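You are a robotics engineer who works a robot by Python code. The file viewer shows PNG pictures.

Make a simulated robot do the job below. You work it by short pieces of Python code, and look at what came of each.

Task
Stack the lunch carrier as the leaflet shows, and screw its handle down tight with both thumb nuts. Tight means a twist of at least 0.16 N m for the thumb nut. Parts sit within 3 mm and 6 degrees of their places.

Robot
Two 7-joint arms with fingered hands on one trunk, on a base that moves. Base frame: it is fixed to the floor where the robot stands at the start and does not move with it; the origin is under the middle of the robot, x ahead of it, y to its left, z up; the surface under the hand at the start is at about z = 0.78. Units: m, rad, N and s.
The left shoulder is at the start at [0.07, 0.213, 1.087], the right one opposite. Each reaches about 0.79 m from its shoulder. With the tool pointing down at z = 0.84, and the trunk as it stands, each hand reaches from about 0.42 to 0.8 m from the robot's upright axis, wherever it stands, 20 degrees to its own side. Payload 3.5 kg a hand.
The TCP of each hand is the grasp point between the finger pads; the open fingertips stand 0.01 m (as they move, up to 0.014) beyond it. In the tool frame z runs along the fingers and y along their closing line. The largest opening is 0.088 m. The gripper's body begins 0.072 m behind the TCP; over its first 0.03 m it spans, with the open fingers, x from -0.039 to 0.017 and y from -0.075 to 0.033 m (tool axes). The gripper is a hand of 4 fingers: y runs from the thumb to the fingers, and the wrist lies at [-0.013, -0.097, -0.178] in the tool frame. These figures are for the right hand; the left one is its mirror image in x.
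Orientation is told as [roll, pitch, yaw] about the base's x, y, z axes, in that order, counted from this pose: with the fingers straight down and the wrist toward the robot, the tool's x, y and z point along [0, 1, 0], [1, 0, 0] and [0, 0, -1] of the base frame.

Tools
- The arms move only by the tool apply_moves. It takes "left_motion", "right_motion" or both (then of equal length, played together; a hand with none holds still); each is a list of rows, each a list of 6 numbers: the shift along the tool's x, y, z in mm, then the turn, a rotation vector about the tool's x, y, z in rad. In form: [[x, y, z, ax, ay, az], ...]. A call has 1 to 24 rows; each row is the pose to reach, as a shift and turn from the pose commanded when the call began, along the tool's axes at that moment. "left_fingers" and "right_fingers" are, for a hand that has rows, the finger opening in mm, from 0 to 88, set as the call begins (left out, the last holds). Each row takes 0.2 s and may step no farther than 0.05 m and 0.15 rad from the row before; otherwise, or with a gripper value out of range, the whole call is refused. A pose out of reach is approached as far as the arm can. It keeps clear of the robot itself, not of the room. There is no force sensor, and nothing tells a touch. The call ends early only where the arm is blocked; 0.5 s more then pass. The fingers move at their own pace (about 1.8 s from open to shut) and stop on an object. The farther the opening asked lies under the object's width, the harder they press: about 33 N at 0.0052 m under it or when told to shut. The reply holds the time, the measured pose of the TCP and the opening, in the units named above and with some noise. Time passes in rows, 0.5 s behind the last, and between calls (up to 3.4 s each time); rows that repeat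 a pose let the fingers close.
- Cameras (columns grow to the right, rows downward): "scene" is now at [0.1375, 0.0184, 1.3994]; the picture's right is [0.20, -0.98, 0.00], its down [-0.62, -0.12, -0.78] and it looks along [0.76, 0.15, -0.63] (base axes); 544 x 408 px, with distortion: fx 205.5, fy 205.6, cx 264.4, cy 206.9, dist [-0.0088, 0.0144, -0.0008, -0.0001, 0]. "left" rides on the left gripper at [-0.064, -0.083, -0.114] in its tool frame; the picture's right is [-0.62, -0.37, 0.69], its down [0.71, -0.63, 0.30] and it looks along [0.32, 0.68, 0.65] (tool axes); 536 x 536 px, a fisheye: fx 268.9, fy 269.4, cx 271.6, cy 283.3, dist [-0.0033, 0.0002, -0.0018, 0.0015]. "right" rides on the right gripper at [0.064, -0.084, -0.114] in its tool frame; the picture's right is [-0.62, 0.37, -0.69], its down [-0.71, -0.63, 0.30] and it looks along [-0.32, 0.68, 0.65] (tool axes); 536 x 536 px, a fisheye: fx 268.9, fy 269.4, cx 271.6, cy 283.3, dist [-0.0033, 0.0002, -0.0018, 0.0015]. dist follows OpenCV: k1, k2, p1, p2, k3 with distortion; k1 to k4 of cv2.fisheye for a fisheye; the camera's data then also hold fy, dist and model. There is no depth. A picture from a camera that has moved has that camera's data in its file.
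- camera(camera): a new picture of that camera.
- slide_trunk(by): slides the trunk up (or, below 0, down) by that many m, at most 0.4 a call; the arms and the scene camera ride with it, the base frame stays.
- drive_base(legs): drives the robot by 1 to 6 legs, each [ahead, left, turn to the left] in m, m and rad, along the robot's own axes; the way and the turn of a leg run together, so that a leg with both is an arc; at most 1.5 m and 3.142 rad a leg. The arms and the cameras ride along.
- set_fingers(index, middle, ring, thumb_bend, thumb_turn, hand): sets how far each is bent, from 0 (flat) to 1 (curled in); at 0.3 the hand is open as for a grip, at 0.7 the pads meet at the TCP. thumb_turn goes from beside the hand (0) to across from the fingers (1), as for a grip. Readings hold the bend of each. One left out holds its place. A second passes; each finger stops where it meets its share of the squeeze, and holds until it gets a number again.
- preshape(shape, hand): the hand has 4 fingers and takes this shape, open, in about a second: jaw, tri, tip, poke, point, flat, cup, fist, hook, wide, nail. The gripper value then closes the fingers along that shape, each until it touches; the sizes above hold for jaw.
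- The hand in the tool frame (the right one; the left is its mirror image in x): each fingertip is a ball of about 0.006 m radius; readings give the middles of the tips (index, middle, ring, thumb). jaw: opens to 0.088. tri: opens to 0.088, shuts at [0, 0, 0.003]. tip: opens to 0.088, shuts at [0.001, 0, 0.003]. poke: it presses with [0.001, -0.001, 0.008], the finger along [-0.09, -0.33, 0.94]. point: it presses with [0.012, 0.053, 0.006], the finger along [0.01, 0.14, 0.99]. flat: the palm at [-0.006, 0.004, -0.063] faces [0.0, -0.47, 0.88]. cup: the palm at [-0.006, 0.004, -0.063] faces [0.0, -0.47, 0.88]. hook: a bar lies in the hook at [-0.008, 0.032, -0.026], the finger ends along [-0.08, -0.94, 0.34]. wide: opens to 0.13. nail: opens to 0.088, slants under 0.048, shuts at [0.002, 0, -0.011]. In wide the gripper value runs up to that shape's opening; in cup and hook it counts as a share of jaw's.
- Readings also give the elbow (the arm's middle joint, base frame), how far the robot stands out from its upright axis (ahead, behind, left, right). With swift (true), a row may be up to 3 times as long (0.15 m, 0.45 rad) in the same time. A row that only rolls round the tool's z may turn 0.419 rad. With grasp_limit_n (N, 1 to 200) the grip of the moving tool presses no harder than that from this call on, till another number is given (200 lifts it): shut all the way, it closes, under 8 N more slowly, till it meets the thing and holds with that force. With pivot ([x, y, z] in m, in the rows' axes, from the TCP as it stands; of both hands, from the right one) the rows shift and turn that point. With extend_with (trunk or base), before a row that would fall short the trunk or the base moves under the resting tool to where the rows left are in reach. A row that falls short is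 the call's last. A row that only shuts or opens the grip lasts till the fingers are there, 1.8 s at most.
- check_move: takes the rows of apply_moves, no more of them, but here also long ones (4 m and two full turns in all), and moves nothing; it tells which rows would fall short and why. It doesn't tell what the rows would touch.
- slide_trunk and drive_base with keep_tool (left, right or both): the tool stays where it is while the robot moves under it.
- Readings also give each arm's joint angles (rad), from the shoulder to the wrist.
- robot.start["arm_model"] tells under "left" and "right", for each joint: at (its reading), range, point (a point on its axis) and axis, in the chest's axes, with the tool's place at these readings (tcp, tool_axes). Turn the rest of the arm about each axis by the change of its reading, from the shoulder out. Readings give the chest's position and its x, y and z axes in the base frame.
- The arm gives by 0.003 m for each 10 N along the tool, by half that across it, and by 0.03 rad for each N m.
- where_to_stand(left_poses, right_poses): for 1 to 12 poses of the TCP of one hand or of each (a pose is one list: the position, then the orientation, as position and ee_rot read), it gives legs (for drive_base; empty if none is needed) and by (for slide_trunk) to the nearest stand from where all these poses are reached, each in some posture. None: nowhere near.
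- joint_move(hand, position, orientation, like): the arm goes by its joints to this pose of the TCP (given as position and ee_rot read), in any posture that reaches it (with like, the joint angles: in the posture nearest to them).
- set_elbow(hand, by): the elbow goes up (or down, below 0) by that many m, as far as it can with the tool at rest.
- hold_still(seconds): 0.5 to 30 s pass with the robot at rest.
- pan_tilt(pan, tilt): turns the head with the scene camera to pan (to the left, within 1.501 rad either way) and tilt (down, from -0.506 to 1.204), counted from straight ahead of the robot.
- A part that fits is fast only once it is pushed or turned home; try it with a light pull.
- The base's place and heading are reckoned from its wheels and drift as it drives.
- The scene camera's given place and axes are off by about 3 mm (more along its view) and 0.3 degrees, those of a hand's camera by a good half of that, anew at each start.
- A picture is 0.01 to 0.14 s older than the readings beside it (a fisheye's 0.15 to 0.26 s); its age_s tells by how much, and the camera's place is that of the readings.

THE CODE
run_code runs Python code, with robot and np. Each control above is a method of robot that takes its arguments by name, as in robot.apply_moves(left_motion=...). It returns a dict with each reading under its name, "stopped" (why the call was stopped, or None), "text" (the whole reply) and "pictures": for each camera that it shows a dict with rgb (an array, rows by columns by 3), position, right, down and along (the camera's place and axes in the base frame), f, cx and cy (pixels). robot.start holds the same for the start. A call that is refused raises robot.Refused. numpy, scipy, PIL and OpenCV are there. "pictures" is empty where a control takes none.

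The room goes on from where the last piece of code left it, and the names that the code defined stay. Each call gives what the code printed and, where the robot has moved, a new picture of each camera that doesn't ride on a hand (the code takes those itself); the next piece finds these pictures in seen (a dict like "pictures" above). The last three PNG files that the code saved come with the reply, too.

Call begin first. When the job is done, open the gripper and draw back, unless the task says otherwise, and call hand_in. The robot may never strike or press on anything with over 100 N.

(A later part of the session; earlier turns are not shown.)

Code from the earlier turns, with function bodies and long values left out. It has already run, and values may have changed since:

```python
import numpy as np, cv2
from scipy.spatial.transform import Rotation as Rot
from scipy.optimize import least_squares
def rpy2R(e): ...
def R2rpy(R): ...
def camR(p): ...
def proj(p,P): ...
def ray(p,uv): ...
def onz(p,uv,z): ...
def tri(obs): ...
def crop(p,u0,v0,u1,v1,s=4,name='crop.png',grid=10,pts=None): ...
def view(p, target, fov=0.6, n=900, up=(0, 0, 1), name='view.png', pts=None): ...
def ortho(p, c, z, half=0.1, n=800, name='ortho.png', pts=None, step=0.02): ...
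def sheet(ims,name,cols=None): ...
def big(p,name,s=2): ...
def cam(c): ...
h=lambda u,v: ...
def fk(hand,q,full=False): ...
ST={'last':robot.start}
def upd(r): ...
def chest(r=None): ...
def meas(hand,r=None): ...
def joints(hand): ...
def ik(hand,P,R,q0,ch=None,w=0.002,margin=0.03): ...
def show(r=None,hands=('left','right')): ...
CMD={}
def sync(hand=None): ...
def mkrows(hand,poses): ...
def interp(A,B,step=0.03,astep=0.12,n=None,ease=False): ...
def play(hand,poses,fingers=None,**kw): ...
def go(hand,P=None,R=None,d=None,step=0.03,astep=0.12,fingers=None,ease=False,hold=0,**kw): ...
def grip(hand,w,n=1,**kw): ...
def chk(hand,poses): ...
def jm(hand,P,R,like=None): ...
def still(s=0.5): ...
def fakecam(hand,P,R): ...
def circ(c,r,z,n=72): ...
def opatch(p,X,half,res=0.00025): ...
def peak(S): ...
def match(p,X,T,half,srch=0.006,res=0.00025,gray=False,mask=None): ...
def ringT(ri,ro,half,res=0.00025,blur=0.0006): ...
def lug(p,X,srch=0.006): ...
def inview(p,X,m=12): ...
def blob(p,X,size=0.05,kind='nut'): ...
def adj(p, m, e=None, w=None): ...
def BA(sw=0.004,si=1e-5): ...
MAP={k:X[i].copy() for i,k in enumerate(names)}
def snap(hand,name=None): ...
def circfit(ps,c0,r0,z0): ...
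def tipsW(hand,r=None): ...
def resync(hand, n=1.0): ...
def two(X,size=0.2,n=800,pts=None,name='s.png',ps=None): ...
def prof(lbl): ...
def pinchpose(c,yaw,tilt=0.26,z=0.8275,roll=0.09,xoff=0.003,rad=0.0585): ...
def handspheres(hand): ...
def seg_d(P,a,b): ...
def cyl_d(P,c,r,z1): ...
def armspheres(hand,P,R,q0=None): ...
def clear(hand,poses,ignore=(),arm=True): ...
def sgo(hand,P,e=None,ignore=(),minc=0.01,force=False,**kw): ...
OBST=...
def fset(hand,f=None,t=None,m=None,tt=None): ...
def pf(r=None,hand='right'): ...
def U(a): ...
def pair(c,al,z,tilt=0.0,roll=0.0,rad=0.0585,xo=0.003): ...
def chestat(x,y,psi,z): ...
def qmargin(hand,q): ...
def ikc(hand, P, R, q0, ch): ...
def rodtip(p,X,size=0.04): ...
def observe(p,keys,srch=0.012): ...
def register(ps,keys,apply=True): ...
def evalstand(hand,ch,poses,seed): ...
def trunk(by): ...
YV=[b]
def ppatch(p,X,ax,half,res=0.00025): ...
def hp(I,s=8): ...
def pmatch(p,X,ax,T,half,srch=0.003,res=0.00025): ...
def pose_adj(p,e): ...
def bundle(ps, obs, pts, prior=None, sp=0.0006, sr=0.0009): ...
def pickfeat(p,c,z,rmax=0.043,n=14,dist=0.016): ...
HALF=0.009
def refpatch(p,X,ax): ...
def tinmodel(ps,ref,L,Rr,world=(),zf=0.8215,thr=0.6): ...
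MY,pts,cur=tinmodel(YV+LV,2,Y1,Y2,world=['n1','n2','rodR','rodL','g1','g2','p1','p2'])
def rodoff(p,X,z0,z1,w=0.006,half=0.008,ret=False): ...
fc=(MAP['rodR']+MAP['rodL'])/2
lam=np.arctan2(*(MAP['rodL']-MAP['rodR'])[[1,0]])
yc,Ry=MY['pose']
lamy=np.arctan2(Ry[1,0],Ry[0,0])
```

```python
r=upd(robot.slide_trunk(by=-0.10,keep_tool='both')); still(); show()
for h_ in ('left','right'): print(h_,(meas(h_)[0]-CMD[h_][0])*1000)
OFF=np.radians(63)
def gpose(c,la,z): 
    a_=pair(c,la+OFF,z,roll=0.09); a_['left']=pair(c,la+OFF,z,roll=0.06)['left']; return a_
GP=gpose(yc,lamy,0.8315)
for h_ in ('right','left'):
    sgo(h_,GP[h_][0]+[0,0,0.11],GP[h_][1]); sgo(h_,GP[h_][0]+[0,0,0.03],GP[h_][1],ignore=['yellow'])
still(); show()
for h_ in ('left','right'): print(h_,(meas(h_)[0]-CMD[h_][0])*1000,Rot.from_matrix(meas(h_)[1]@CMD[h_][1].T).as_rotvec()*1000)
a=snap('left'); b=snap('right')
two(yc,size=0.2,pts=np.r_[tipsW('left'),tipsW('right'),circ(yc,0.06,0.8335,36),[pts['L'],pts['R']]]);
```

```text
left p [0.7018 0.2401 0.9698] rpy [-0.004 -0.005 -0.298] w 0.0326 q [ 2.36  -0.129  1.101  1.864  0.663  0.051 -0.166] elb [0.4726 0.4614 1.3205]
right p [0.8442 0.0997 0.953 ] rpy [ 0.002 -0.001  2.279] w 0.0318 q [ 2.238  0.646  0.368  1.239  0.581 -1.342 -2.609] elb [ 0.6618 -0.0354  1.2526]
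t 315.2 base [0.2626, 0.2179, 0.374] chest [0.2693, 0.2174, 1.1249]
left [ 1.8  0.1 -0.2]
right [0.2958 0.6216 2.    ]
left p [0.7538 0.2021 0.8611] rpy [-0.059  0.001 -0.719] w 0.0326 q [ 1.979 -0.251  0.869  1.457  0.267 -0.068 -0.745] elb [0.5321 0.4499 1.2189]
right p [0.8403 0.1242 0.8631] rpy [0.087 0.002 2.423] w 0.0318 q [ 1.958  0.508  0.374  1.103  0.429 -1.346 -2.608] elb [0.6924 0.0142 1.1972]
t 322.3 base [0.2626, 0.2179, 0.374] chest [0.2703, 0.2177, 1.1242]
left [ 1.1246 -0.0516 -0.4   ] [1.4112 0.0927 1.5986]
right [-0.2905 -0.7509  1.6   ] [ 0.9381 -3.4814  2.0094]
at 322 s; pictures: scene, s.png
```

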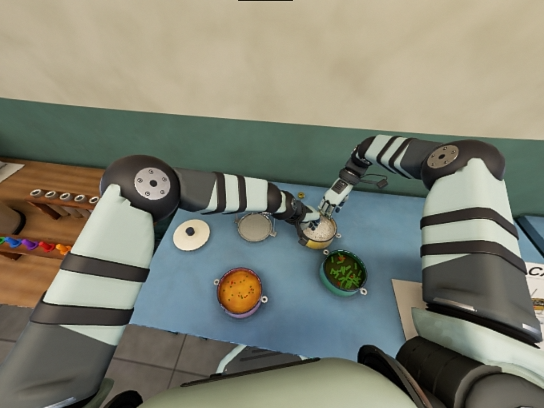

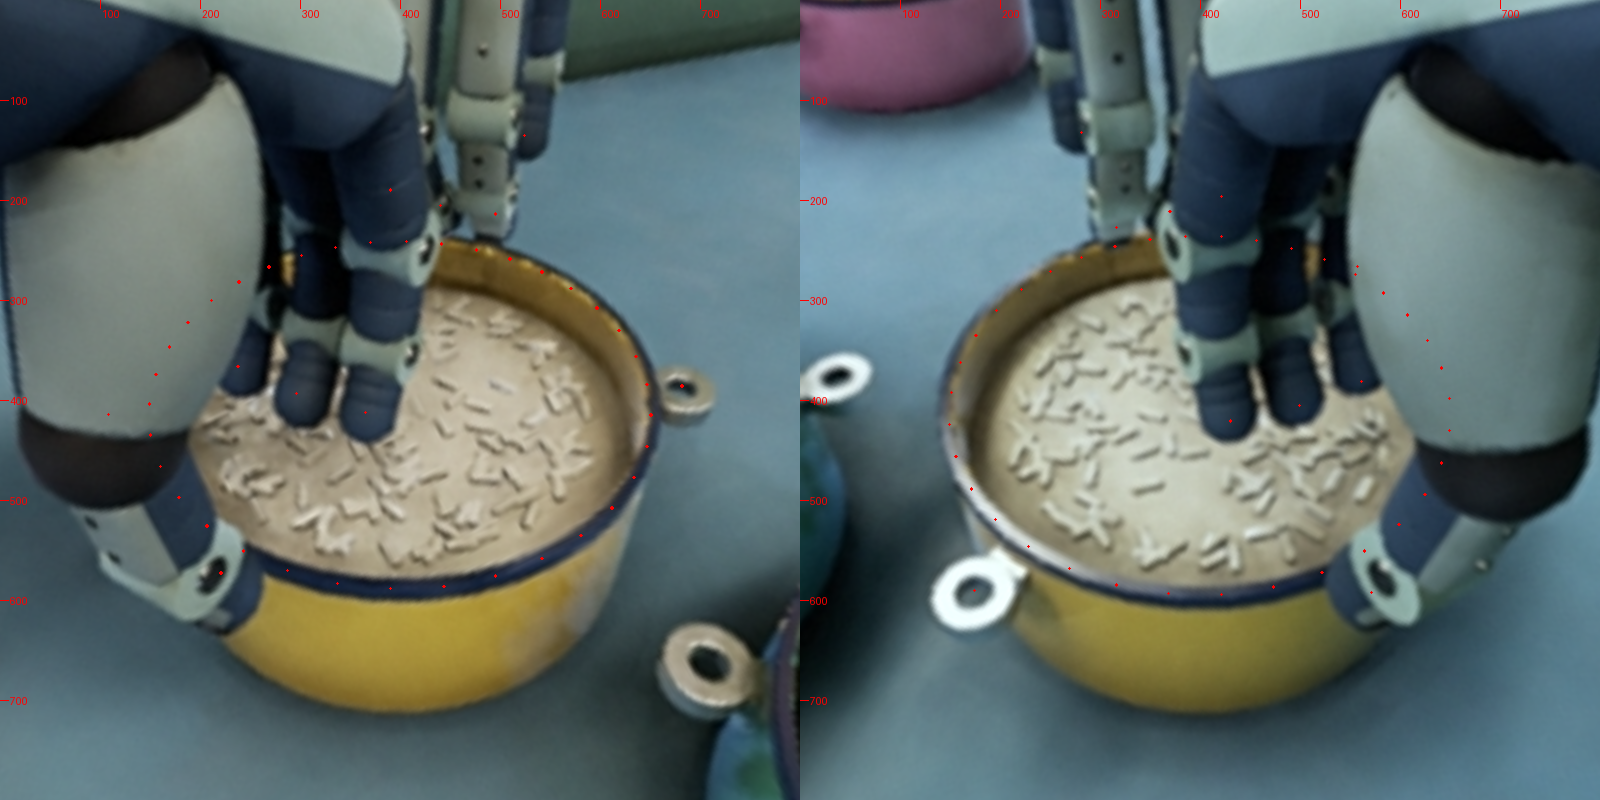

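```python
lib7=r'''
def play2(PL,PRr,fl=None,fr=None,**kw):
    r=None
    for i in range(0,len(PL),24):
        a=dict(left_motion=mkrows('left',PL[i:i+24]),right_motion=mkrows('right',PRr[i:i+24]))
        if i==0 and fl is not None: a['left_fingers']=float(fl); a['right_fingers']=float(fr)
        r=upd(robot.apply_moves(**a,**kw)); k=min(i+24,len(PL))-1; CMD['left']=PL[k]; CMD['right']=PRr[k]
        if r.get('stopped') or 'short' in r['text']:
            print('!!',r['text'][:700]); raise RuntimeError('two-hand move stopped')
    return r
def err2():
    return ' '.join(f"{h_[0]}: {((meas(h_)[0]-CMD[h_][0])*1000).round(1)} {(Rot.from_matrix(meas(h_)[1]@CMD[h_][1].T).as_rotvec()*1000).round(0)} w{ST['last'][h_+'_width']}" for h_ in ('left','right'))
def rigid(d=(0,0,0),rv=(0,0,0),c=None,step=0.01,astep=0.04,ease=True,hold=0,check=False):
    # move both hands and the predicted tin rigidly
    c0,Rt=TIN['pose']; c=c0 if c is None else np.array(c); d=np.array(d,float); rv=np.array(rv,float)
    n=max(1,int(np.ceil(max(np.linalg.norm(d)/step,np.linalg.norm(rv)/astep)-1e-6)))
    if ease and n>1: n=int(np.ceil(n*1.5)); ts=(1-np.cos(np.pi*np.arange(1,n+1)/n))/2
    else: ts=np.arange(1,n+1)/n
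    ts=np.r_[ts,[1.0]*hold]
    def tf(P,R,t): Q=Rot.from_rotvec(rv*t).as_matrix(); return (c+Q@(P-c)+d*t,Q@R)
    PL=[tf(*CMD['left'],t) for t in ts]; PRr=[tf(*CMD['right'],t) for t in ts]
    if check:
        t=robot.check_move(left_motion=mkrows('left',PL[-1:]),right_motion=mkrows('right',PRr[-1:]))['text'].split('\n')[0]
        print(t,clear('left',PL[::2],ignore=check,arm=False),clear('right',PRr[::2],ignore=check,arm=False))
        if 'every' not in t: raise RuntimeError('reach')
    r=play2(PL,PRr); TIN['pose']=tf(c0,Rt,1.0); return r
def lugm(p,X,ax,srch=0.003):
    T,r=ringT(0.0038,0.0088,0.011); I=ppatch(p,X,ax,0.011+srch); G=I[...,0]*0.7+I[...,1]*0.3
    S=np.nan_to_num(cv2.matchTemplate(G,T,cv2.TM_CCOEFF_NORMED,mask=(r<0.011).astype(np.float32)),nan=0,posinf=0,neginf=0)
    i,j,s=peak(S); k=(S.shape[0]-1)/2
    return X-(i-k)*.00025*ax[:,0]-(j-k)*.00025*ax[:,1],s
def track(ps,M,pose,world=(),thr=0.55,srch=0.005,rods=(),verbose=True,uselug=True,rodz=None):
    c,Rt=pose; cur=ps; E=np.zeros((len(ps),6))
    for it in range(2):
        obs=[]; wob=[]; rob=[]
        for i,p in enumerate(cur):
            for k,T in M['T'].items():
                if isinstance(T,dict):
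                    if p['hand'] not in T: continue
                    T=T[p['hand']]
                X=c+Rt@M['pts'][k]
                if not inview(p,X): continue
                Y,s=pmatch(p,X,Rt,T,HALF,srch if it==0 else 0.0015)
                if s>thr: obs.append((i,k,proj(p,Y)[0],0.3))
            if uselug:
                Y,s=lugm(p,c+Rt@M['pts']['R'],Rt,srch if it==0 else 0.002)
                if s>0.7: obs.append((i,'R',proj(p,Y)[0],0.3 if s>0.85 else 0.7))
            wob+=[(i,k,uv) for k,uv in observe(p,world,0.004)]
            for k in rods:
                for z0,z1 in (rodz or [(0.94,0.968)]):
                    X=MAP[k].copy(); X[2]=(z0+z1)/2
                    if not inview(p,X): continue
                    off,w_,qq,n=rodoff(p,X,z0,z1)
                    if 0.0052<w_<0.0068 and qq>2.2 and abs(off)<0.0025: rob.append((i,k,X,n,ray(p,proj(p,X+n*off))[0]@camR(p).T))
        def f(x):
            cc=c+x[:3]; RR=Rot.from_rotvec(x[3:6]).as_matrix()@Rt; EE=x[6:].reshape(-1,6); Q=[pose_adj(p,e) for p,e in zip(ps,EE)]
            r=[(proj(Q[i],cc+RR@M['pts'][k])[0]-uv)/s for i,k,uv,s in obs]+[(proj(Q[i],MAP[k])[0]-uv)/0.6 for i,k,uv in wob]
            for i,k,X,n,dc in rob:
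                d=dc@camR(Q[i]); nn=np.array([-d[1],d[0],0]); nn/=np.linalg.norm(nn); r.append([(X-Q[i]['position'])@nn/0.0002])
            return np.concatenate(r+[(EE/np.r_[[0.0007]*3,[0.001]*3]).ravel(),x[:3]/0.01,x[3:6]/0.1])
        s=least_squares(f,np.r_[np.zeros(6),E.ravel()],loss='soft_l1',f_scale=1.2,x_scale=0.001,max_nfev=30)
        res=f(s.x)[:2*len(obs)].reshape(-1,2)
        c=c+s.x[:3]; Rt=Rot.from_rotvec(s.x[3:6]).as_matrix()@Rt; E=s.x[6:].reshape(-1,6); cur=[pose_adj(p,e) for p,e in zip(ps,E)]
    L=c+Rt@M['pts']['L']; R_=c+Rt@M['pts']['R']
    if verbose:
        print('obs',[sum(o[0]==i for o in obs) for i in range(len(ps))],'lug',[o[0] for o in obs if o[1]=='R'],'world',[(i,k) for i,k,_ in wob],'rods',[(o[0],o[1]) for o in rob],'med',np.median(abs(res)).round(2) if len(res) else None,'E',(E[:,:3]*1000).round(1).tolist())
        print('tin',c,'az %.2f'%np.degrees(np.arctan2(Rt[1,0],Rt[0,0])),'tilt(deg; L up, +y up)',np.degrees(Rt[2,:2]).round(2),'L-rod',((L-MAP['rodL'])*1000).round(1),'R-rod',((R_-MAP['rodR'])*1000).round(1))
    return (c,Rt),cur
def tinpts(pose,M):
    c,Rt=pose; return c+np.r_[circ((0,0),0.06,0.007,36),[M['pts']['L'],M['pts']['R']]]@Rt.T
'''
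open('lib7.py','w').write(lib7); exec(lib7)
TIN={'pose':MY['pose']}
pose,cur=track([a,b],MY,TIN['pose'],world=['g1']); print(MY['pose'][0],np.degrees(lamy))
resync('left',0.6); resync('right',0.6)
PL=interp(CMD['left'],GP['left'],0.006); PRr=interp(CMD['right'],GP['right'],n=len(PL))
play2(PL+PL[-1:],PRr+PRr[-1:]); print(err2())
play2([CMD['left']]*4,[CMD['right']]*4,0,0,grasp_limit_n=200); still(); print(err2()); pf(hand='left'); pf()
a=snap('left'); b=snap('right')
TIN['pose'],cur=track([a,b],MY,TIN['pose'],world=['g1'])
two(yc,size=0.2,pts=np.r_[tipsW('left'),tipsW('right'),tinpts(TIN['pose'],MY)],ps=cur);
```

```text
obs [6, 9] lug [1] world [(0, 'g1'), (1, 'g1')] rods [] med 0.34 E [[-0.1, -0.1, 0.3], [0.3, -0.1, -0.3]]
tin [0.7987 0.1656 0.8261] az 75.81 tilt(deg; L up, +y up) [-0.14  0.44] L-rod [  27.5 -217.1 -151.3] R-rod [  15.1 -214.4 -150. ]
[0.7986 0.1658 0.8265] 75.71271538566612
l: [ 0.2 -1.1  1.4] [-1. -2.  2.] w0.0329 r: [0.3 0.9 0.1] [-1. -2.  2.] w0.0318
l: [-0.2 -1.5  0.4] [-2. -1. -1.] w0.0001 r: [ 0.7  0.7 -0.3] [ 0. -1.  6.] w0.0001
327.1 0.0001 [ 0.0036  0.0032  0.0066 -0.0067  0.003   0.0023 -0.0001  0.0017] [0.71, 0.71, 0.7, 0.7, 1.0] [0.7525, 0.2007, 0.8319] [-0.061, -0.002, -0.722]
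327.1 0.0001 [ 0.0021  0.0024  0.0049 -0.0071  0.0037  0.0019 -0.0004  0.0009] [0.71, 0.71, 0.7, 0.68, 1.0] [0.8413, 0.1257, 0.8312] [0.089, 0.001, 2.427]
obs [4, 8] lug [1] world [(0, 'g1'), (1, 'g1')] rods [] med 0.5 E [[-0.6, -0.6, -0.6], [-0.2, -0.6, 0.2]]
tin [0.7983 0.1666 0.826 ] az 75.65 tilt(deg; L up, +y up) [-0.25  0.25] L-rod [  27.3 -216.2 -151.5] R-rod [  14.5 -213.4 -149.8]
at 327 s; pictures: scene, s.png
```

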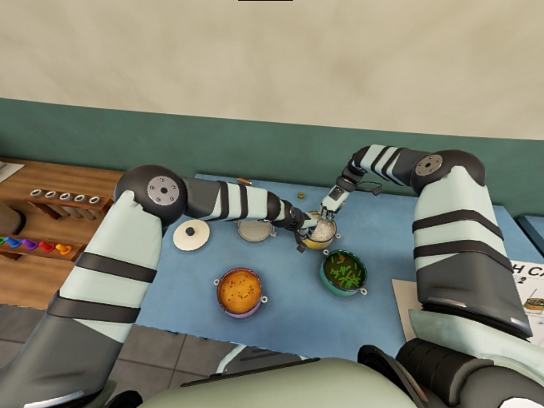

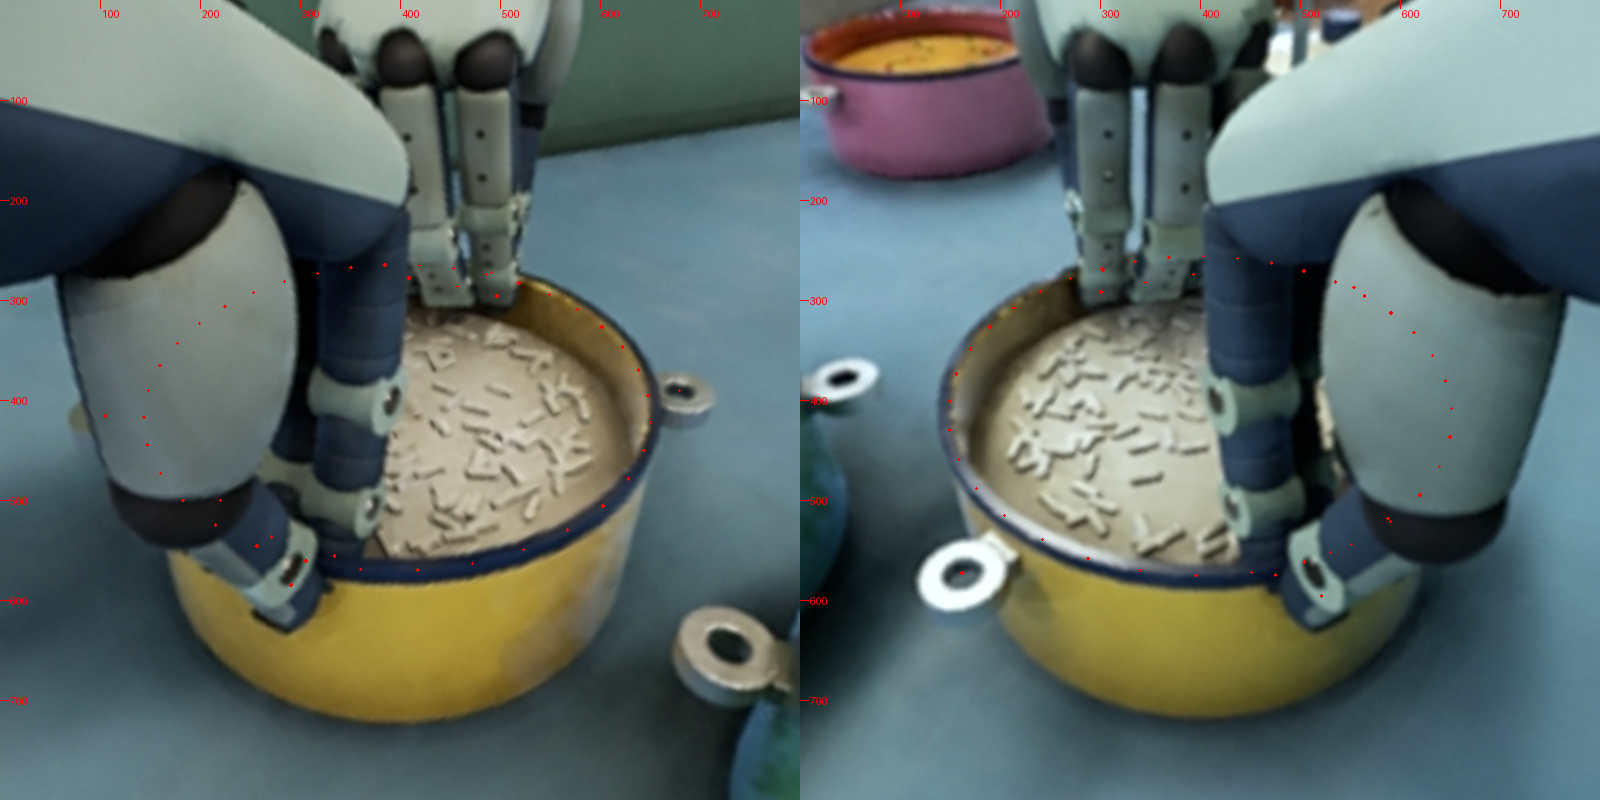

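```python
def anchor(M,cur,pose,ref=None,zf=-0.0015,thr=0.45,rmax=0.04):
    c,Rt=pose; N={'pts':{'L':M['pts']['L'],'R':M['pts']['R']},'T':{}}; n=0
    for x in np.arange(-0.039,0.04,0.013):
        for y in np.arange(-0.039,0.04,0.013):
            if np.hypot(x,y)>rmax: continue
            m=np.array([x,y,zf]); T={}
            T0=refpatch(ref[0],ref[1][0]+ref[1][1]@m,ref[1][1])
            for p in cur:
                Y,s=pmatch(p,c+Rt@m,Rt,T0,HALF,0.0015); t=refpatch(p,c+Rt@m,Rt)
                if s>thr and T0.std()>0.6*ref[2]: T[p['hand']]=t
            if T: N['pts'][f'a{n}']=m; N['T'][f'a{n}']=T; n+=1
    N['pts']['lugR']=M['pts']['R']; N['T']['lugR']={p['hand']:refpatch(p,c+Rt@M['pts']['R'],Rt) for p in cur}
    print({h_:sum(h_ in T for T in N['T'].values()) for h_ in ('left','right')})
    return N
refp=YV[2]; 
# pose of the tin in the unadjusted reference picture
pr,cr=track([refp],MY,MY['pose'],uselug=True,verbose=False)
sd=np.median([T.std() for T in MY['T'].values()])
MA=anchor(MY,cur,TIN['pose'],ref=(cr[0],pr,sd*0.8))
rigid(d=(0,0,0.012),step=0.003); still(); print(err2())
a=snap('left'); b=snap('right'); print('pred',TIN['pose'][0])
TIN['pose'],cur=track([a,b],MA,TIN['pose'],world=['g1'])
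still(5); a=snap('left'); b=snap('right'); print(err2())
TIN['pose'],cur=track([a,b],MA,TIN['pose'],world=['g1'])
two(TIN['pose'][0],size=0.2,pts=tinpts(TIN['pose'],MY),ps=cur);
```

```text
{'left': 6, 'right': 11}
l: [ 0.  -0.8 -1.5] [-2.  1. -2.] w0.0001 r: [ 1.5 -0.3 -0.7] [ 0. -1.  6.] w0.0001
pred [0.7983 0.1666 0.838 ]
obs [6, 12] lug [1] world [(0, 'g1'), (1, 'g1')] rods [] med 0.14 E [[-0.5, -0.3, -0.3], [-0.4, -0.7, 0.3]]
tin [0.7994 0.1664 0.8368] az 75.42 tilt(deg; L up, +y up) [-0.63  0.46] L-rod [  28.6 -216.5 -141.2] R-rod [  15.3 -213.5 -138.7]
l: [-0.1 -0.6 -1.7] [-2.  1. -2.] w0.0001 r: [ 1.6 -0.6 -0.9] [ 0. -1.  6.] w0.0001
obs [6, 12] lug [1] world [(0, 'g1'), (1, 'g1')] rods [] med 0.14 E [[-0.6, -0.4, -0.3], [-0.4, -0.7, 0.3]]
tin [0.7992 0.1662 0.8364] az 75.38 tilt(deg; L up, +y up) [-0.81  0.58] L-rod [  28.4 -216.6 -141.8] R-rod [  15.  -213.6 -138.8]
at 334 s; pictures: scene, s.png
```

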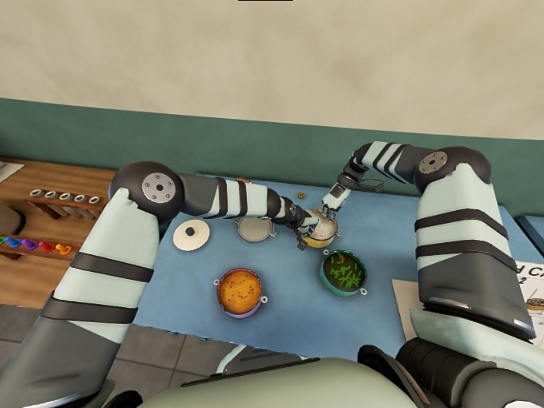

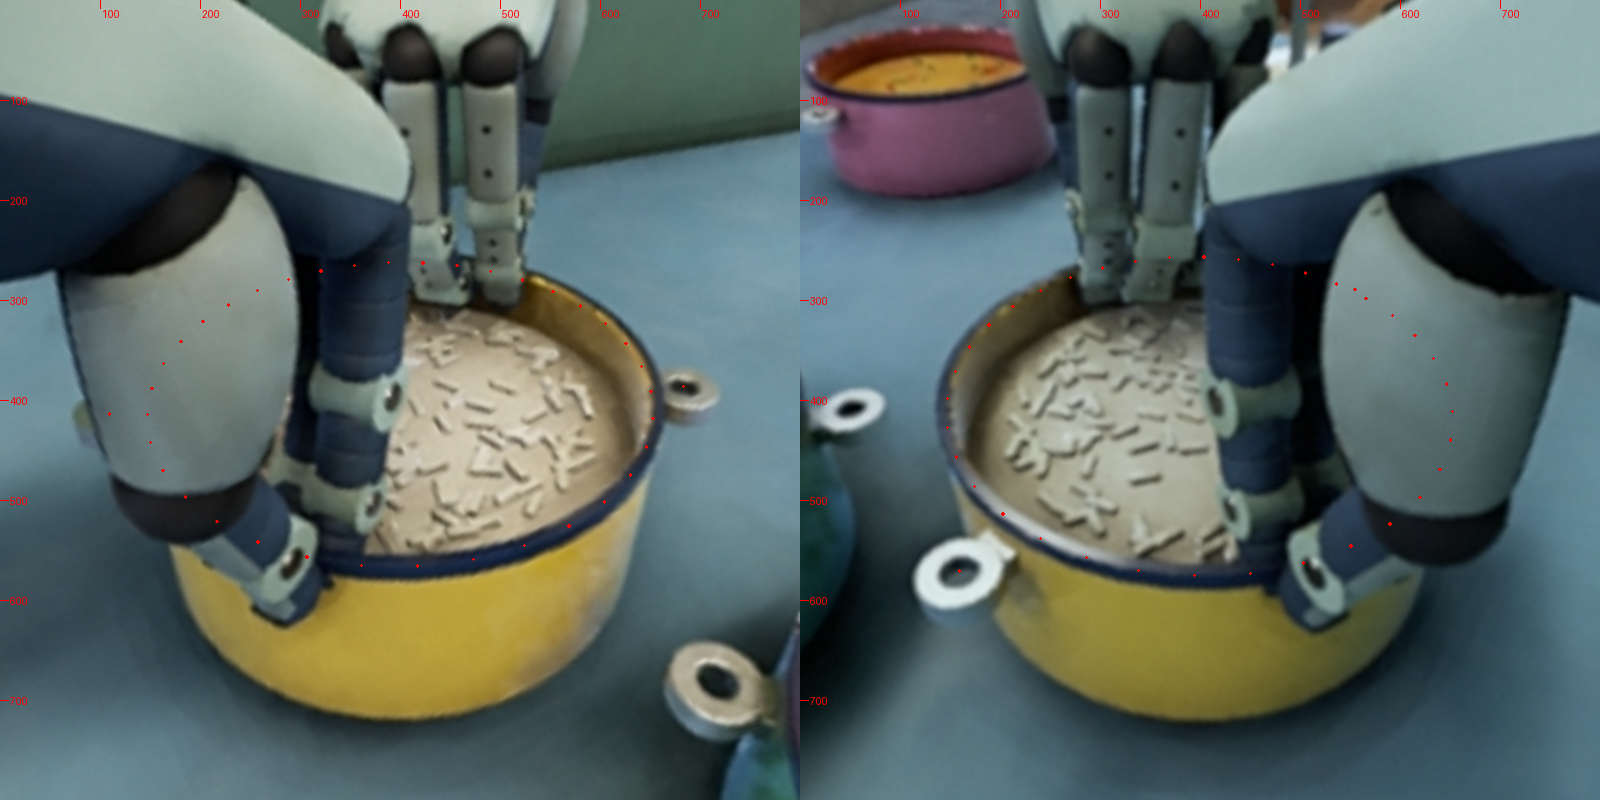

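```python
def inhand(cur,pose):
    print('tin in cams',[((camR(p)@(pose[0]-p['position']))*1000).round(1) for p in cur])
inhand(cur,TIN['pose'])
rigid(d=(0,0,1.048-TIN['pose'][0][2]),step=0.018,check=['yellow','table']); print(err2())
a=snap('left'); b=snap('right'); TIN['pose'],cur=track([a,b],MA,TIN['pose']); inhand(cur,TIN['pose'])
def toframe(z,extra=(0,0,0),level=True):
    c,Rt=TIN['pose']; Rd=Rot.from_euler('z',lam).as_matrix()
    rv=Rot.from_matrix(Rd@Rt.T).as_rotvec()
    if not level: rv[:2]=0
    return np.array([fc[0],fc[1],z])+extra-c,rv
d,rv=toframe(1.048); print(d,rv)
rigid(d,rv,step=0.018,check=['yellow','table']); still(); print(err2())
a=snap('left'); b=snap('right'); TIN['pose'],cur=track([a,b],MA,TIN['pose'],world=['n1','n2','g1','g2','p1','p2'],rods=['rodR','rodL']); inhand(cur,TIN['pose'])
two(TIN['pose'][0]-[0,0,0.03],size=0.28,pts=np.r_[tinpts(TIN['pose'],MY),[MAP['rodL'],MAP['rodR']]],ps=cur); show()
```

```text
tin in cams [array([-15.5,  -5.7, 197.9]), array([ 11.6,  -2.8, 196.3])]
every row is in reach {'rodR': 0.025, 'other': 0.043, 'green': 0.073, 'rodL': 0.144} {'other': 0.041, 'wall': 0.064, 'green': 0.101, 'rodR': 0.151}
l: [0.5 0.7 0.6] [-2.  1. -2.] w0.0001 r: [1.4 0.1 1.7] [3. 4. 1.] w0.0001
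obs [6, 12] lug [1] world [] rods [] med 0.17 E [[-0.1, 0.4, 0.1], [0.1, -0.4, -0.1]]
tin [0.7995 0.1684 1.0495] az 75.09 tilt(deg; L up, +y up) [-1.09  0.44] L-rod [  29.1 -214.6   70.9] R-rod [  15.  -211.4   74.6]
tin in cams [array([-15.6,  -5.6, 197.8]), array([ 11.3,  -2.3, 196.4])]
[-0.022   0.213  -0.0015] [ 0.0171 -0.0115  0.1011]
every row is in reach {'other': 0.043, 'rodR': 0.063, 'rodL': 0.078, 'green': 0.224} {'other': 0.005, 'wall': 0.06, 'rodR': 0.078, 'rodL': 0.111}
l: [ 0.2  1.  -2.4] [-7. -4. -7.] w0.0001 r: [0.6 1.5 0.7] [-1.  1. -5.] w0.0001
obs [6, 12] lug [1] world [(0, 'g1'), (1, 'n1'), (1, 'n2'), (1, 'p1'), (1, 'p2')] rods [(0, 'rodL'), (1, 'rodR')] med 0.21 E [[0.7, -0.6, 0.8], [0.3, -0.1, -0.8]]
tin [0.7781 0.3807 1.047 ] az 81.02 tilt(deg; L up, +y up) [-0.58 -0.71] L-rod [ 0.5 -0.7 69.1] R-rod [ 0.9 -0.6 71.5]
tin in cams [array([-15.9,  -5.3, 197.6]), array([ 10.4,  -1.7, 195.5])]
left p [0.7276 0.4111 1.0512] rpy [-0.043 -0.006 -0.626] w 0.0001 q [ 2.428  0.368  0.867  1.747  0.393 -0.44  -0.89 ] elb [0.4054 0.5925 1.3245]
right p [0.8233 0.3437 1.0541] rpy [ 0.071 -0.002  2.517] w 0.0001 q [ 2.014  0.002  0.574  0.541  0.44  -1.798 -2.227] elb [0.6615 0.1621 1.2319]
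t 342.8 base [0.2626, 0.2179, 0.374] chest [0.2691, 0.219, 1.1254]
at 343 s; pictures: scene, s.png
```

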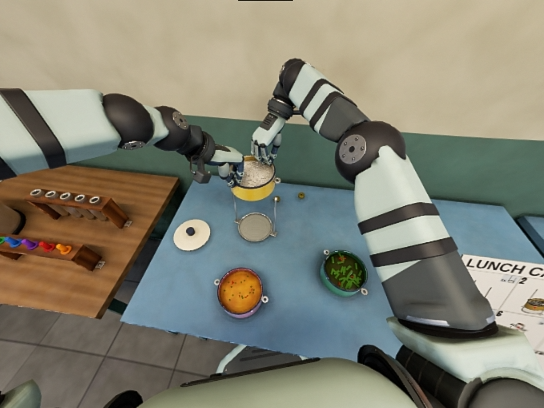

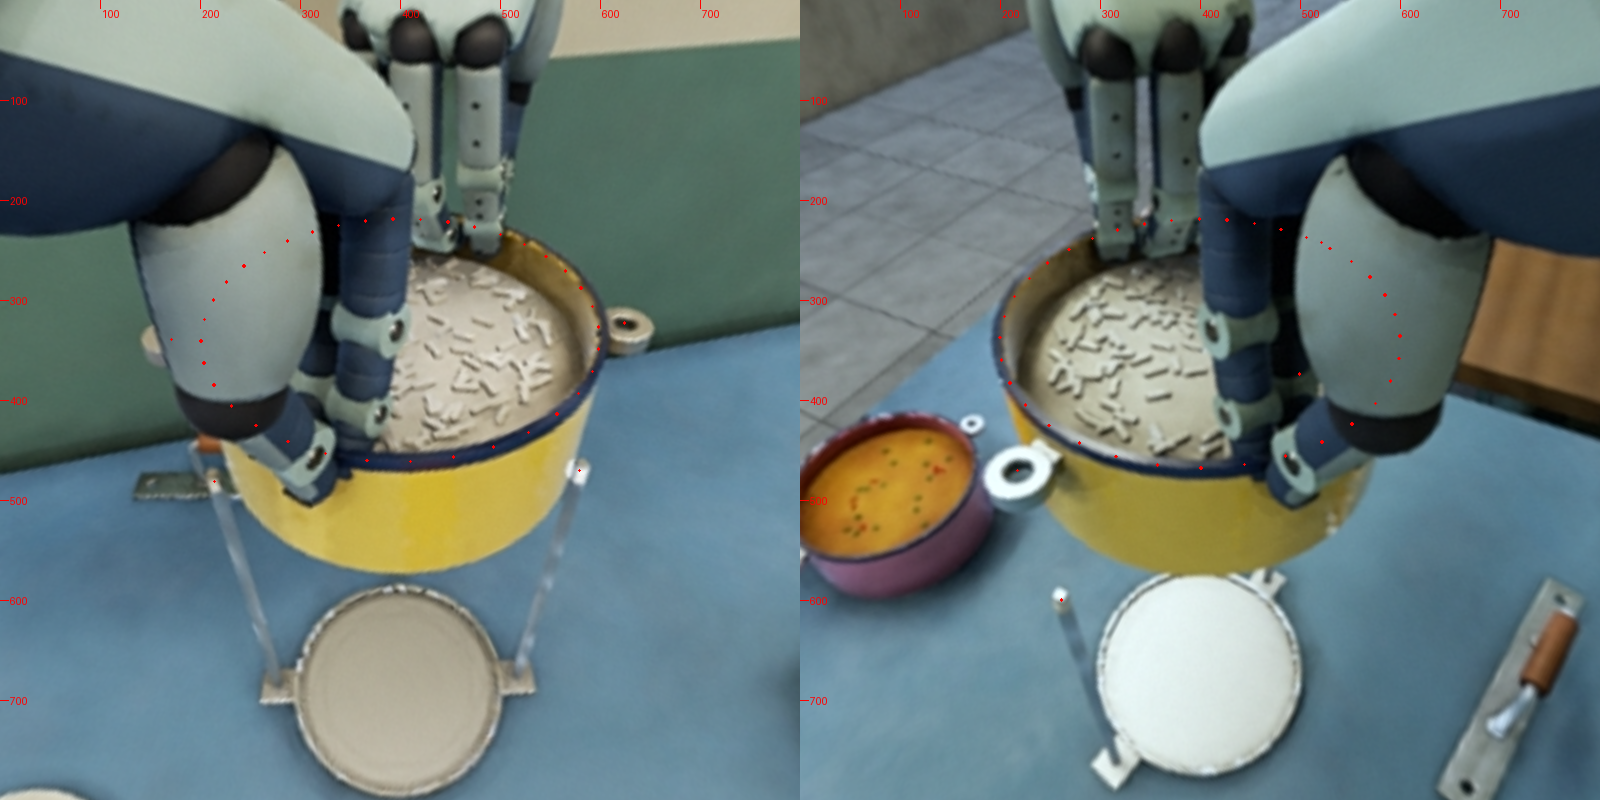

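```python
RZ=[(0.945,0.968),(0.90,0.94),(0.85,0.89)]
def look(M,world=('n1','n2'),rodz=RZ,wait=True,**kw):
    if wait: still()
    a=snap('left'); b=snap('right'); TIN['pose'],cur=track([a,b],M,TIN['pose'],world=list(world),rods=['rodR','rodL'],rodz=rodz,**kw); inhand(cur,TIN['pose']); TIN['cur']=cur; return cur
def closeups(M,name='s.png',size=0.05):
    c,Rt=TIN['pose']; L=c+Rt@M['pts']['L']; R_=c+Rt@M['pts']['R']; cur=TIN['cur']; ims=[]
    for p,X,k in [(cur[0],L,'rodL'),(cur[0],R_,'rodR'),(cur[1],R_,'rodR')]:
        P=np.r_[circ(X,0.0088,X[2],12),[X],[[*MAP[k][:2],z] for z in np.arange(0.982,X[2]-0.03,-0.005)]]
        ims.append(view(p,X-[0,0,0.008],fov=size/np.linalg.norm(X-p['position']),n=500,name=None,pts=P)['im'])
    sheet(ims,name)
d,rv=toframe(0.993); print(d,rv); rigid(d,rv,step=0.012); cur=look(MA,wait=False); print(err2())
closeups(MA)
```

```text
[-0.0007  0.0007 -0.054 ] [ 0.012   0.0106 -0.0026]
obs [6, 12] lug [1] world [(1, 'n1'), (1, 'n2')] rods [(0, 'rodR'), (0, 'rodR'), (0, 'rodL'), (0, 'rodL'), (0, 'rodL'), (1, 'rodR'), (1, 'rodR'), (1, 'rodR')] med 0.24 E [[0.3, 0.1, 0.1], [0.0, -0.6, -0.3]]
tin [0.7768 0.3811 0.9927] az 80.45 tilt(deg; L up, +y up) [-0.35  0.39] L-rod [-0.1 -0.5 15.1] R-rod [-1.1 -0.1 17. ]
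tin in cams [array([-15.5,  -5.8, 196.7]), array([ 11.2,  -1. , 195.4])]
l: [ 0.5  0.3 -2.4] [-5.  1.  1.] w0.0001 r: [-0.1  2.  -0.3] [-1.  0.  3.] w0.0001
at 345 s; pictures: scene, s.png
```

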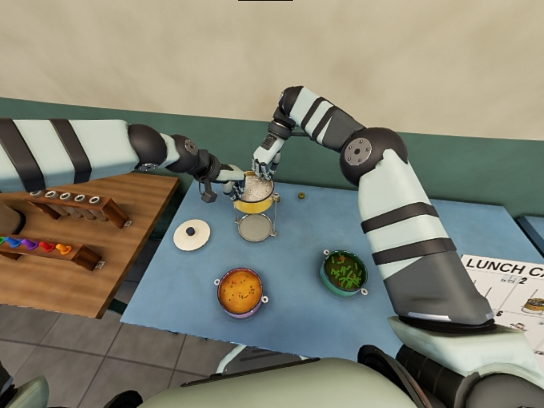

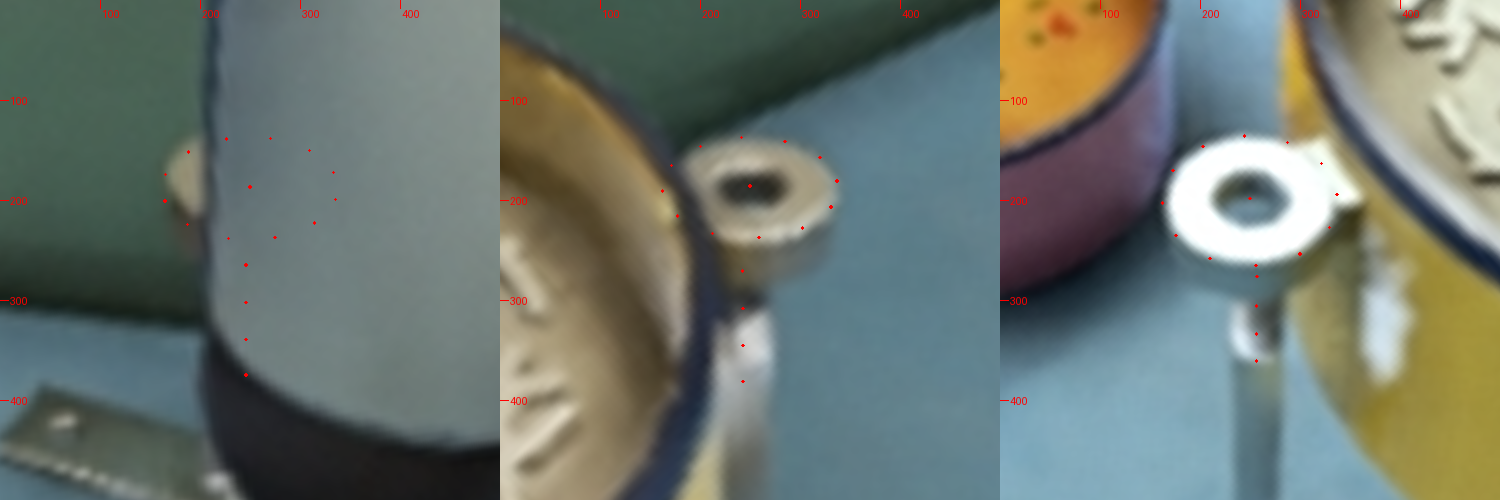

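```python
d,rv=toframe(0.9905); print(d,rv); rigid(d,rv,step=0.012); cur=look(MA); print(err2())
d,rv=toframe(0.9895); print(d,rv)
if np.abs(d[:2]).max()>0.0004 or abs(rv[2])>0.004:
    rigid(d*0.9,rv*0.9); cur=look(MA); print(err2())
closeups(MA)
```

```text
[ 0.0006  0.0003 -0.0022] [ 0.0049 -0.0076  0.0074]
obs [6, 12] lug [1] world [(1, 'n1'), (1, 'n2')] rods [(0, 'rodR'), (0, 'rodR'), (0, 'rodL'), (0, 'rodL'), (1, 'rodR'), (1, 'rodR'), (1, 'rodR')] med 0.2 E [[0.4, 0.2, 0.5], [-0.6, -0.8, -1.3]]
tin [0.7771 0.3823 0.9901] az 81.18 tilt(deg; L up, +y up) [0.19 0.22] L-rod [-0.8  0.9 13.2] R-rod [ 0.   1.  13.7]
tin in cams [array([-15.6,  -5.7, 197.3]), array([ 11. ,  -1.7, 195.4])]
l: [-0.1  0.9 -2.5] [2. 1. 2.] w0.0001 r: [0.6 2.1 0.2] [-4.  2. -2.] w0.0001
[ 0.0004 -0.001  -0.0006] [-0.0039 -0.0033 -0.0054]
obs [6, 12] lug [1] world [(1, 'n1'), (1, 'n2')] rods [(0, 'rodR'), (0, 'rodR'), (0, 'rodL'), (0, 'rodL'), (0, 'rodL'), (1, 'rodR'), (1, 'rodR'), (1, 'rodR')] med 0.29 E [[0.6, -0.4, 0.1], [0.2, 0.5, -0.3]]
tin [0.7781 0.3811 0.9907] az 80.63 tilt(deg; L up, +y up) [ 0.02 -0.05] L-rod [ 1.  -0.5 13.6] R-rod [ 0.4 -0.2 14.5]
tin in cams [array([-15.4,  -5.7, 197.9]), array([ 11.2,  -1.2, 195.1])]
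l: [ 0.5  2.1 -1.1] [-1. -2. -3.] w0.0001 r: [0.2 2.  1.2] [-1.  6.  3.] w0.0001
at 347 s; pictures: scene, s.png
```

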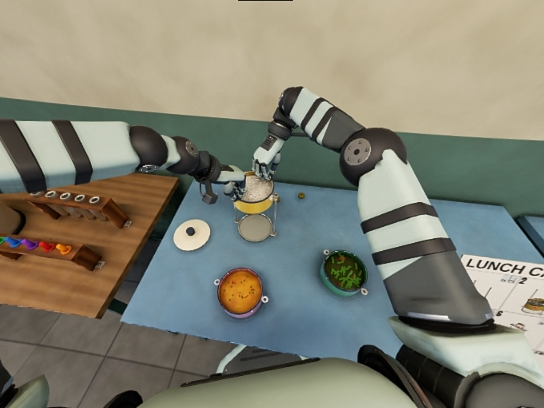

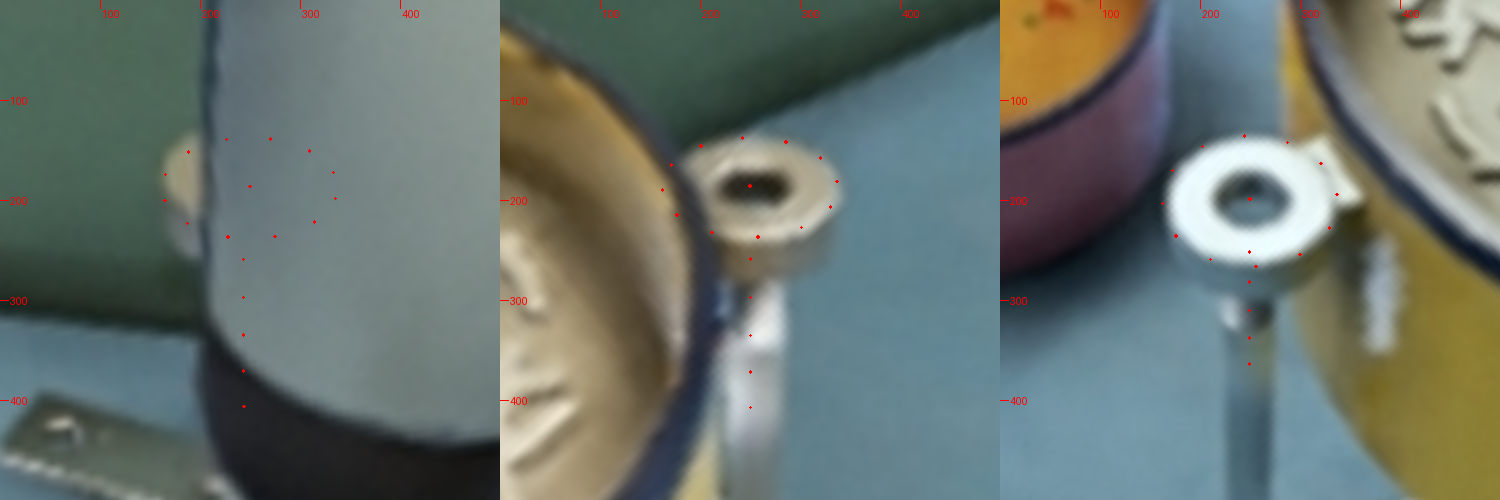

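```python
d,rv=toframe(0.985); d[:2]*=0.6; rv*=0.5; print(d,rv); rigid(d,rv,step=0.002,ease=False); print('pred',TIN['pose'][0]); cur=look(MA); print(err2())
closeups(MA)
```

```text
[-0.0004  0.0002 -0.0057] [-0.0001  0.0005  0.0021]
pred [0.7777 0.3812 0.985 ]
obs [6, 12] lug [1] world [(1, 'n1'), (1, 'n2')] rods [(0, 'rodL'), (0, 'rodL'), (1, 'rodR'), (1, 'rodR'), (1, 'rodR')] med 0.1 E [[0.3, -0.8, -0.3], [-0.8, 0.2, 0.1]]
tin [0.7776 0.3795 0.9849] az 81.05 tilt(deg; L up, +y up) [-0.12 -0.11] L-rod [-0.1 -1.9  7.6] R-rod [ 0.4 -1.8  8.8]
tin in cams [array([-15.7,  -5.5, 197.9]), array([ 10.9,  -1.5, 195.4])]
l: [-0.5 -1.4 -1.9] [-2. -2. -5.] w0.0001 r: [-0.2 -0.8  0.4] [0. 4. 1.] w0.0001
at 349 s; pictures: scene, s.png
```

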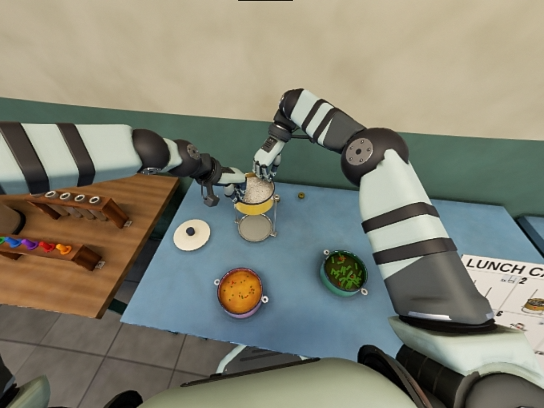

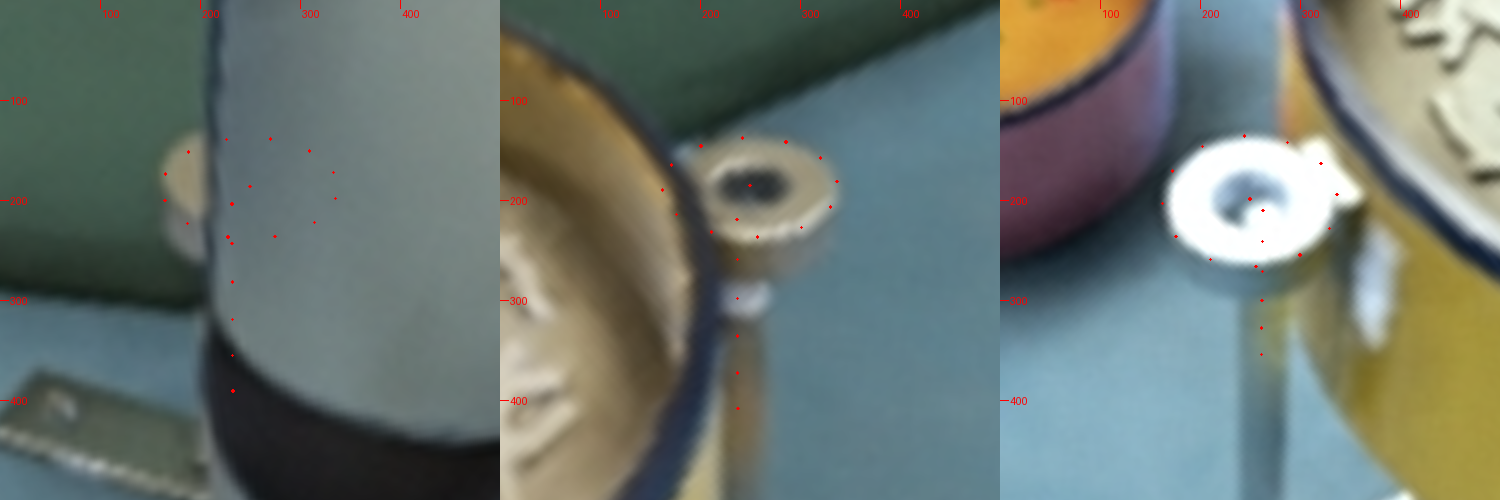

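```python
rigid((0,0.0012,-0.015),step=0.003,ease=False); print('pred',TIN['pose'][0]); cur=look(MA,rodz=[(0.91,0.945),(0.86,0.90)]); print(err2())
two(TIN['pose'][0],size=0.22,pts=np.r_[tinpts(TIN['pose'],MY),[MAP['rodL'],MAP['rodR']]],ps=cur);
```

```text
pred [0.7776 0.3807 0.9699]
obs [5, 12] lug [1] world [(1, 'n1')] rods [(0, 'rodR'), (0, 'rodR'), (0, 'rodL'), (1, 'rodR'), (1, 'rodR')] med 0.22 E [[-0.4, -0.4, 0.1], [0.9, -0.0, -0.2]]
tin [0.7771 0.3809 0.9696] az 80.52 tilt(deg; L up, +y up) [-0.33  0.66] L-rod [ 0.1 -0.6 -8. ] R-rod [-0.8 -0.3 -6.2]
tin in cams [array([-14.8,  -5.5, 197.5]), array([ 11.6,  -1.1, 194.6])]
l: [-0.3 -0.  -1. ] [ 1. -0. -5.] w0.0001 r: [-1.6 -0.9 -0.2] [-1.  4. -1.] w0.0001
at 351 s; pictures: scene, s.png
```

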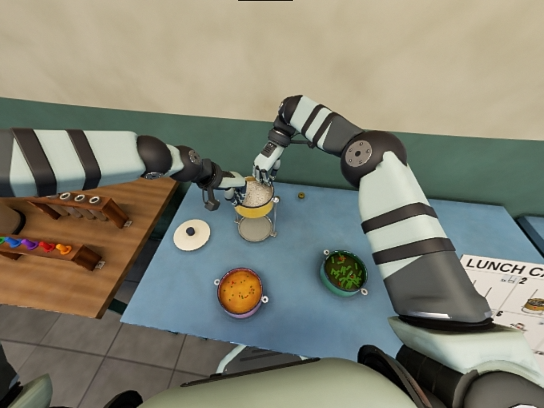

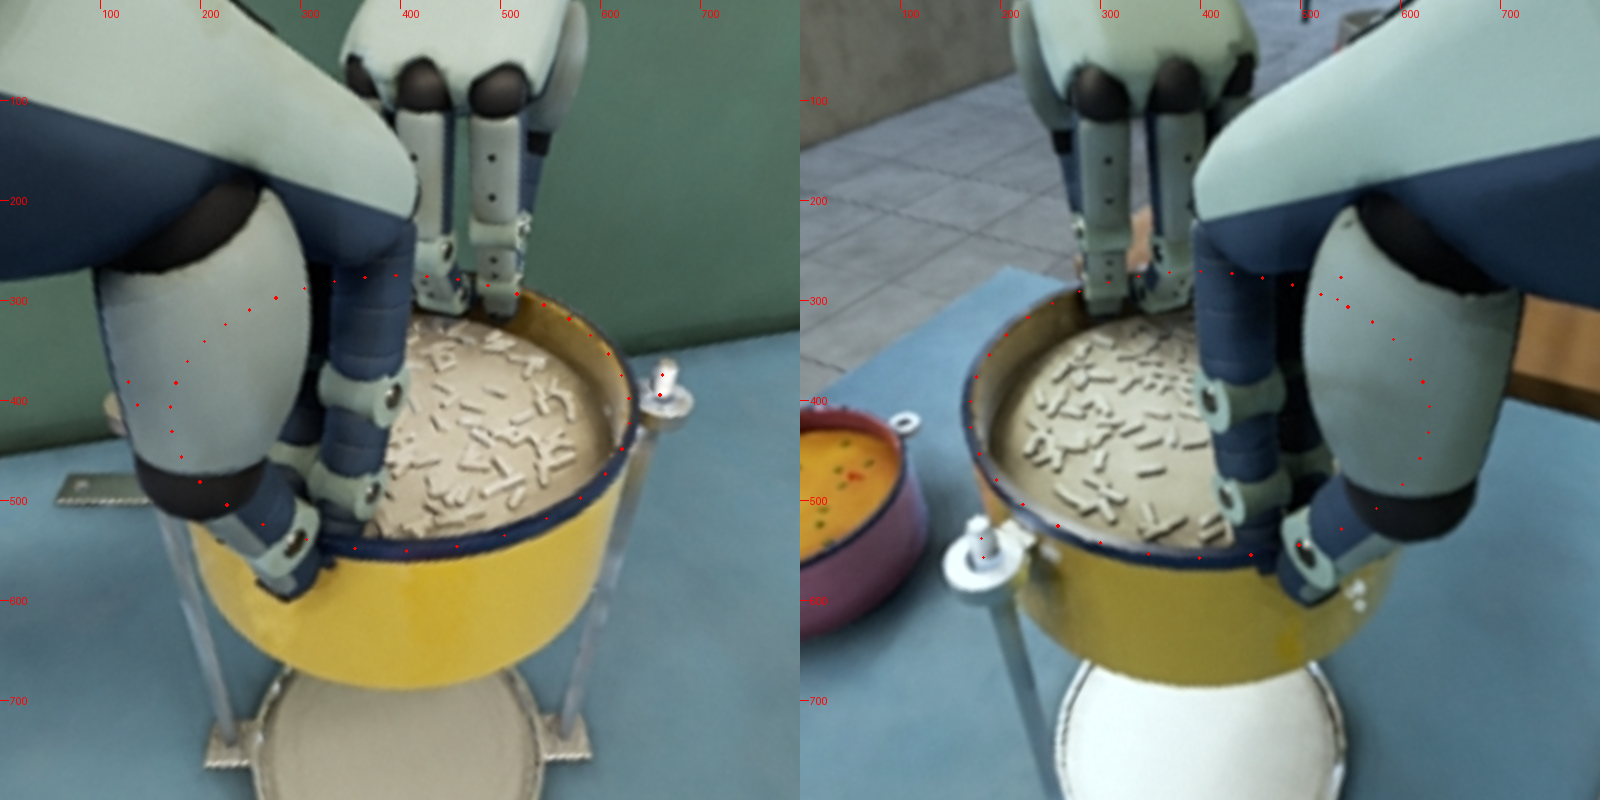

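```python
for z,rz in [(0.925,[(0.86,0.90),(0.945,0.968)]),(0.88,[(0.90,0.93),(0.94,0.968)]),(0.842,[(0.87,0.90),(0.91,0.94)])]:
    d,rv=toframe(z); d[:2]*=0.6; rv*=0.5; rigid(d,rv,step=0.008); cur=look(MA,rodz=rz,wait=False); print(err2())
    if abs(TIN['pose'][0][2]-z)>0.003 or np.abs(TIN['pose'][1][2,:2]).max()>0.04: print('halt'); break
two(TIN['pose'][0],size=0.24,pts=np.r_[tinpts(TIN['pose'],MY),[MAP['rodL'],MAP['rodR']]],ps=cur);
```

```text
obs [6, 11] lug [] world [(1, 'n1')] rods [(0, 'rodR'), (0, 'rodR'), (0, 'rodL'), (0, 'rodL'), (1, 'rodR'), (1, 'rodR')] med 0.22 E [[-0.1, 0.7, 0.3], [-1.2, -0.1, -0.5]]
tin [0.7775 0.3816 0.9254] az 80.00 tilt(deg; L up, +y up) [-0.07  0.06] L-rod [  1.2  -0.1 -51.9] R-rod [ -1.    0.5 -50.7]
tin in cams [array([-14.8,  -6.1, 197.2]), array([ 11.7,  -0.8, 196.2])]
l: [ 0.7  0.1 -1.8] [-2. -2.  1.] w0.0001 r: [-1.3 -1.9  1.6] [ 2.  4. -3.] w0.0001
obs [6, 12] lug [1] world [(1, 'n1')] rods [(0, 'rodR'), (0, 'rodR'), (0, 'rodL'), (1, 'rodR'), (1, 'rodR')] med 0.22 E [[0.1, -0.4, -0.3], [0.2, -0.9, 0.0]]
tin [0.7769 0.3818 0.8788] az 81.44 tilt(deg; L up, +y up) [-0.53 -0.25] L-rod [ -1.3   0.4 -99. ] R-rod [  0.2   0.4 -96.7]
tin in cams [array([-15.5,  -5.6, 197.1]), array([ 10.9,  -1.2, 196. ])]
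l: [-0.5 -0.7 -0.9] [-1. -0.  0.] w0.0001 r: [0.5 0.1 0.4] [-2.  2.  2.] w0.0001
obs [6, 12] lug [1] world [(0, 'n2'), (1, 'n1')] rods [(0, 'rodR'), (0, 'rodR'), (0, 'rodL'), (1, 'rodR'), (1, 'rodR'), (1, 'rodL')] med 0.29 E [[-1.6, 0.4, 0.3], [-0.5, -1.0, -0.2]]
tin [0.7774 0.3818 0.8422] az 81.07 tilt(deg; L up, +y up) [0.23 0.18] L-rod [  -0.3    0.4 -134.7] R-rod [   0.2    0.5 -134.3]
tin in cams [array([-15.5,  -5.7, 199. ]), array([ 11.1,  -1.5, 196.8])]
l: [ 1.2 -0.6 -0.8] [-1.  1. -4.] w0.0001 r: [0.4 0.2 1. ] [1. 6. 1.] w0.0001
at 358 s; pictures: scene, s.png
```

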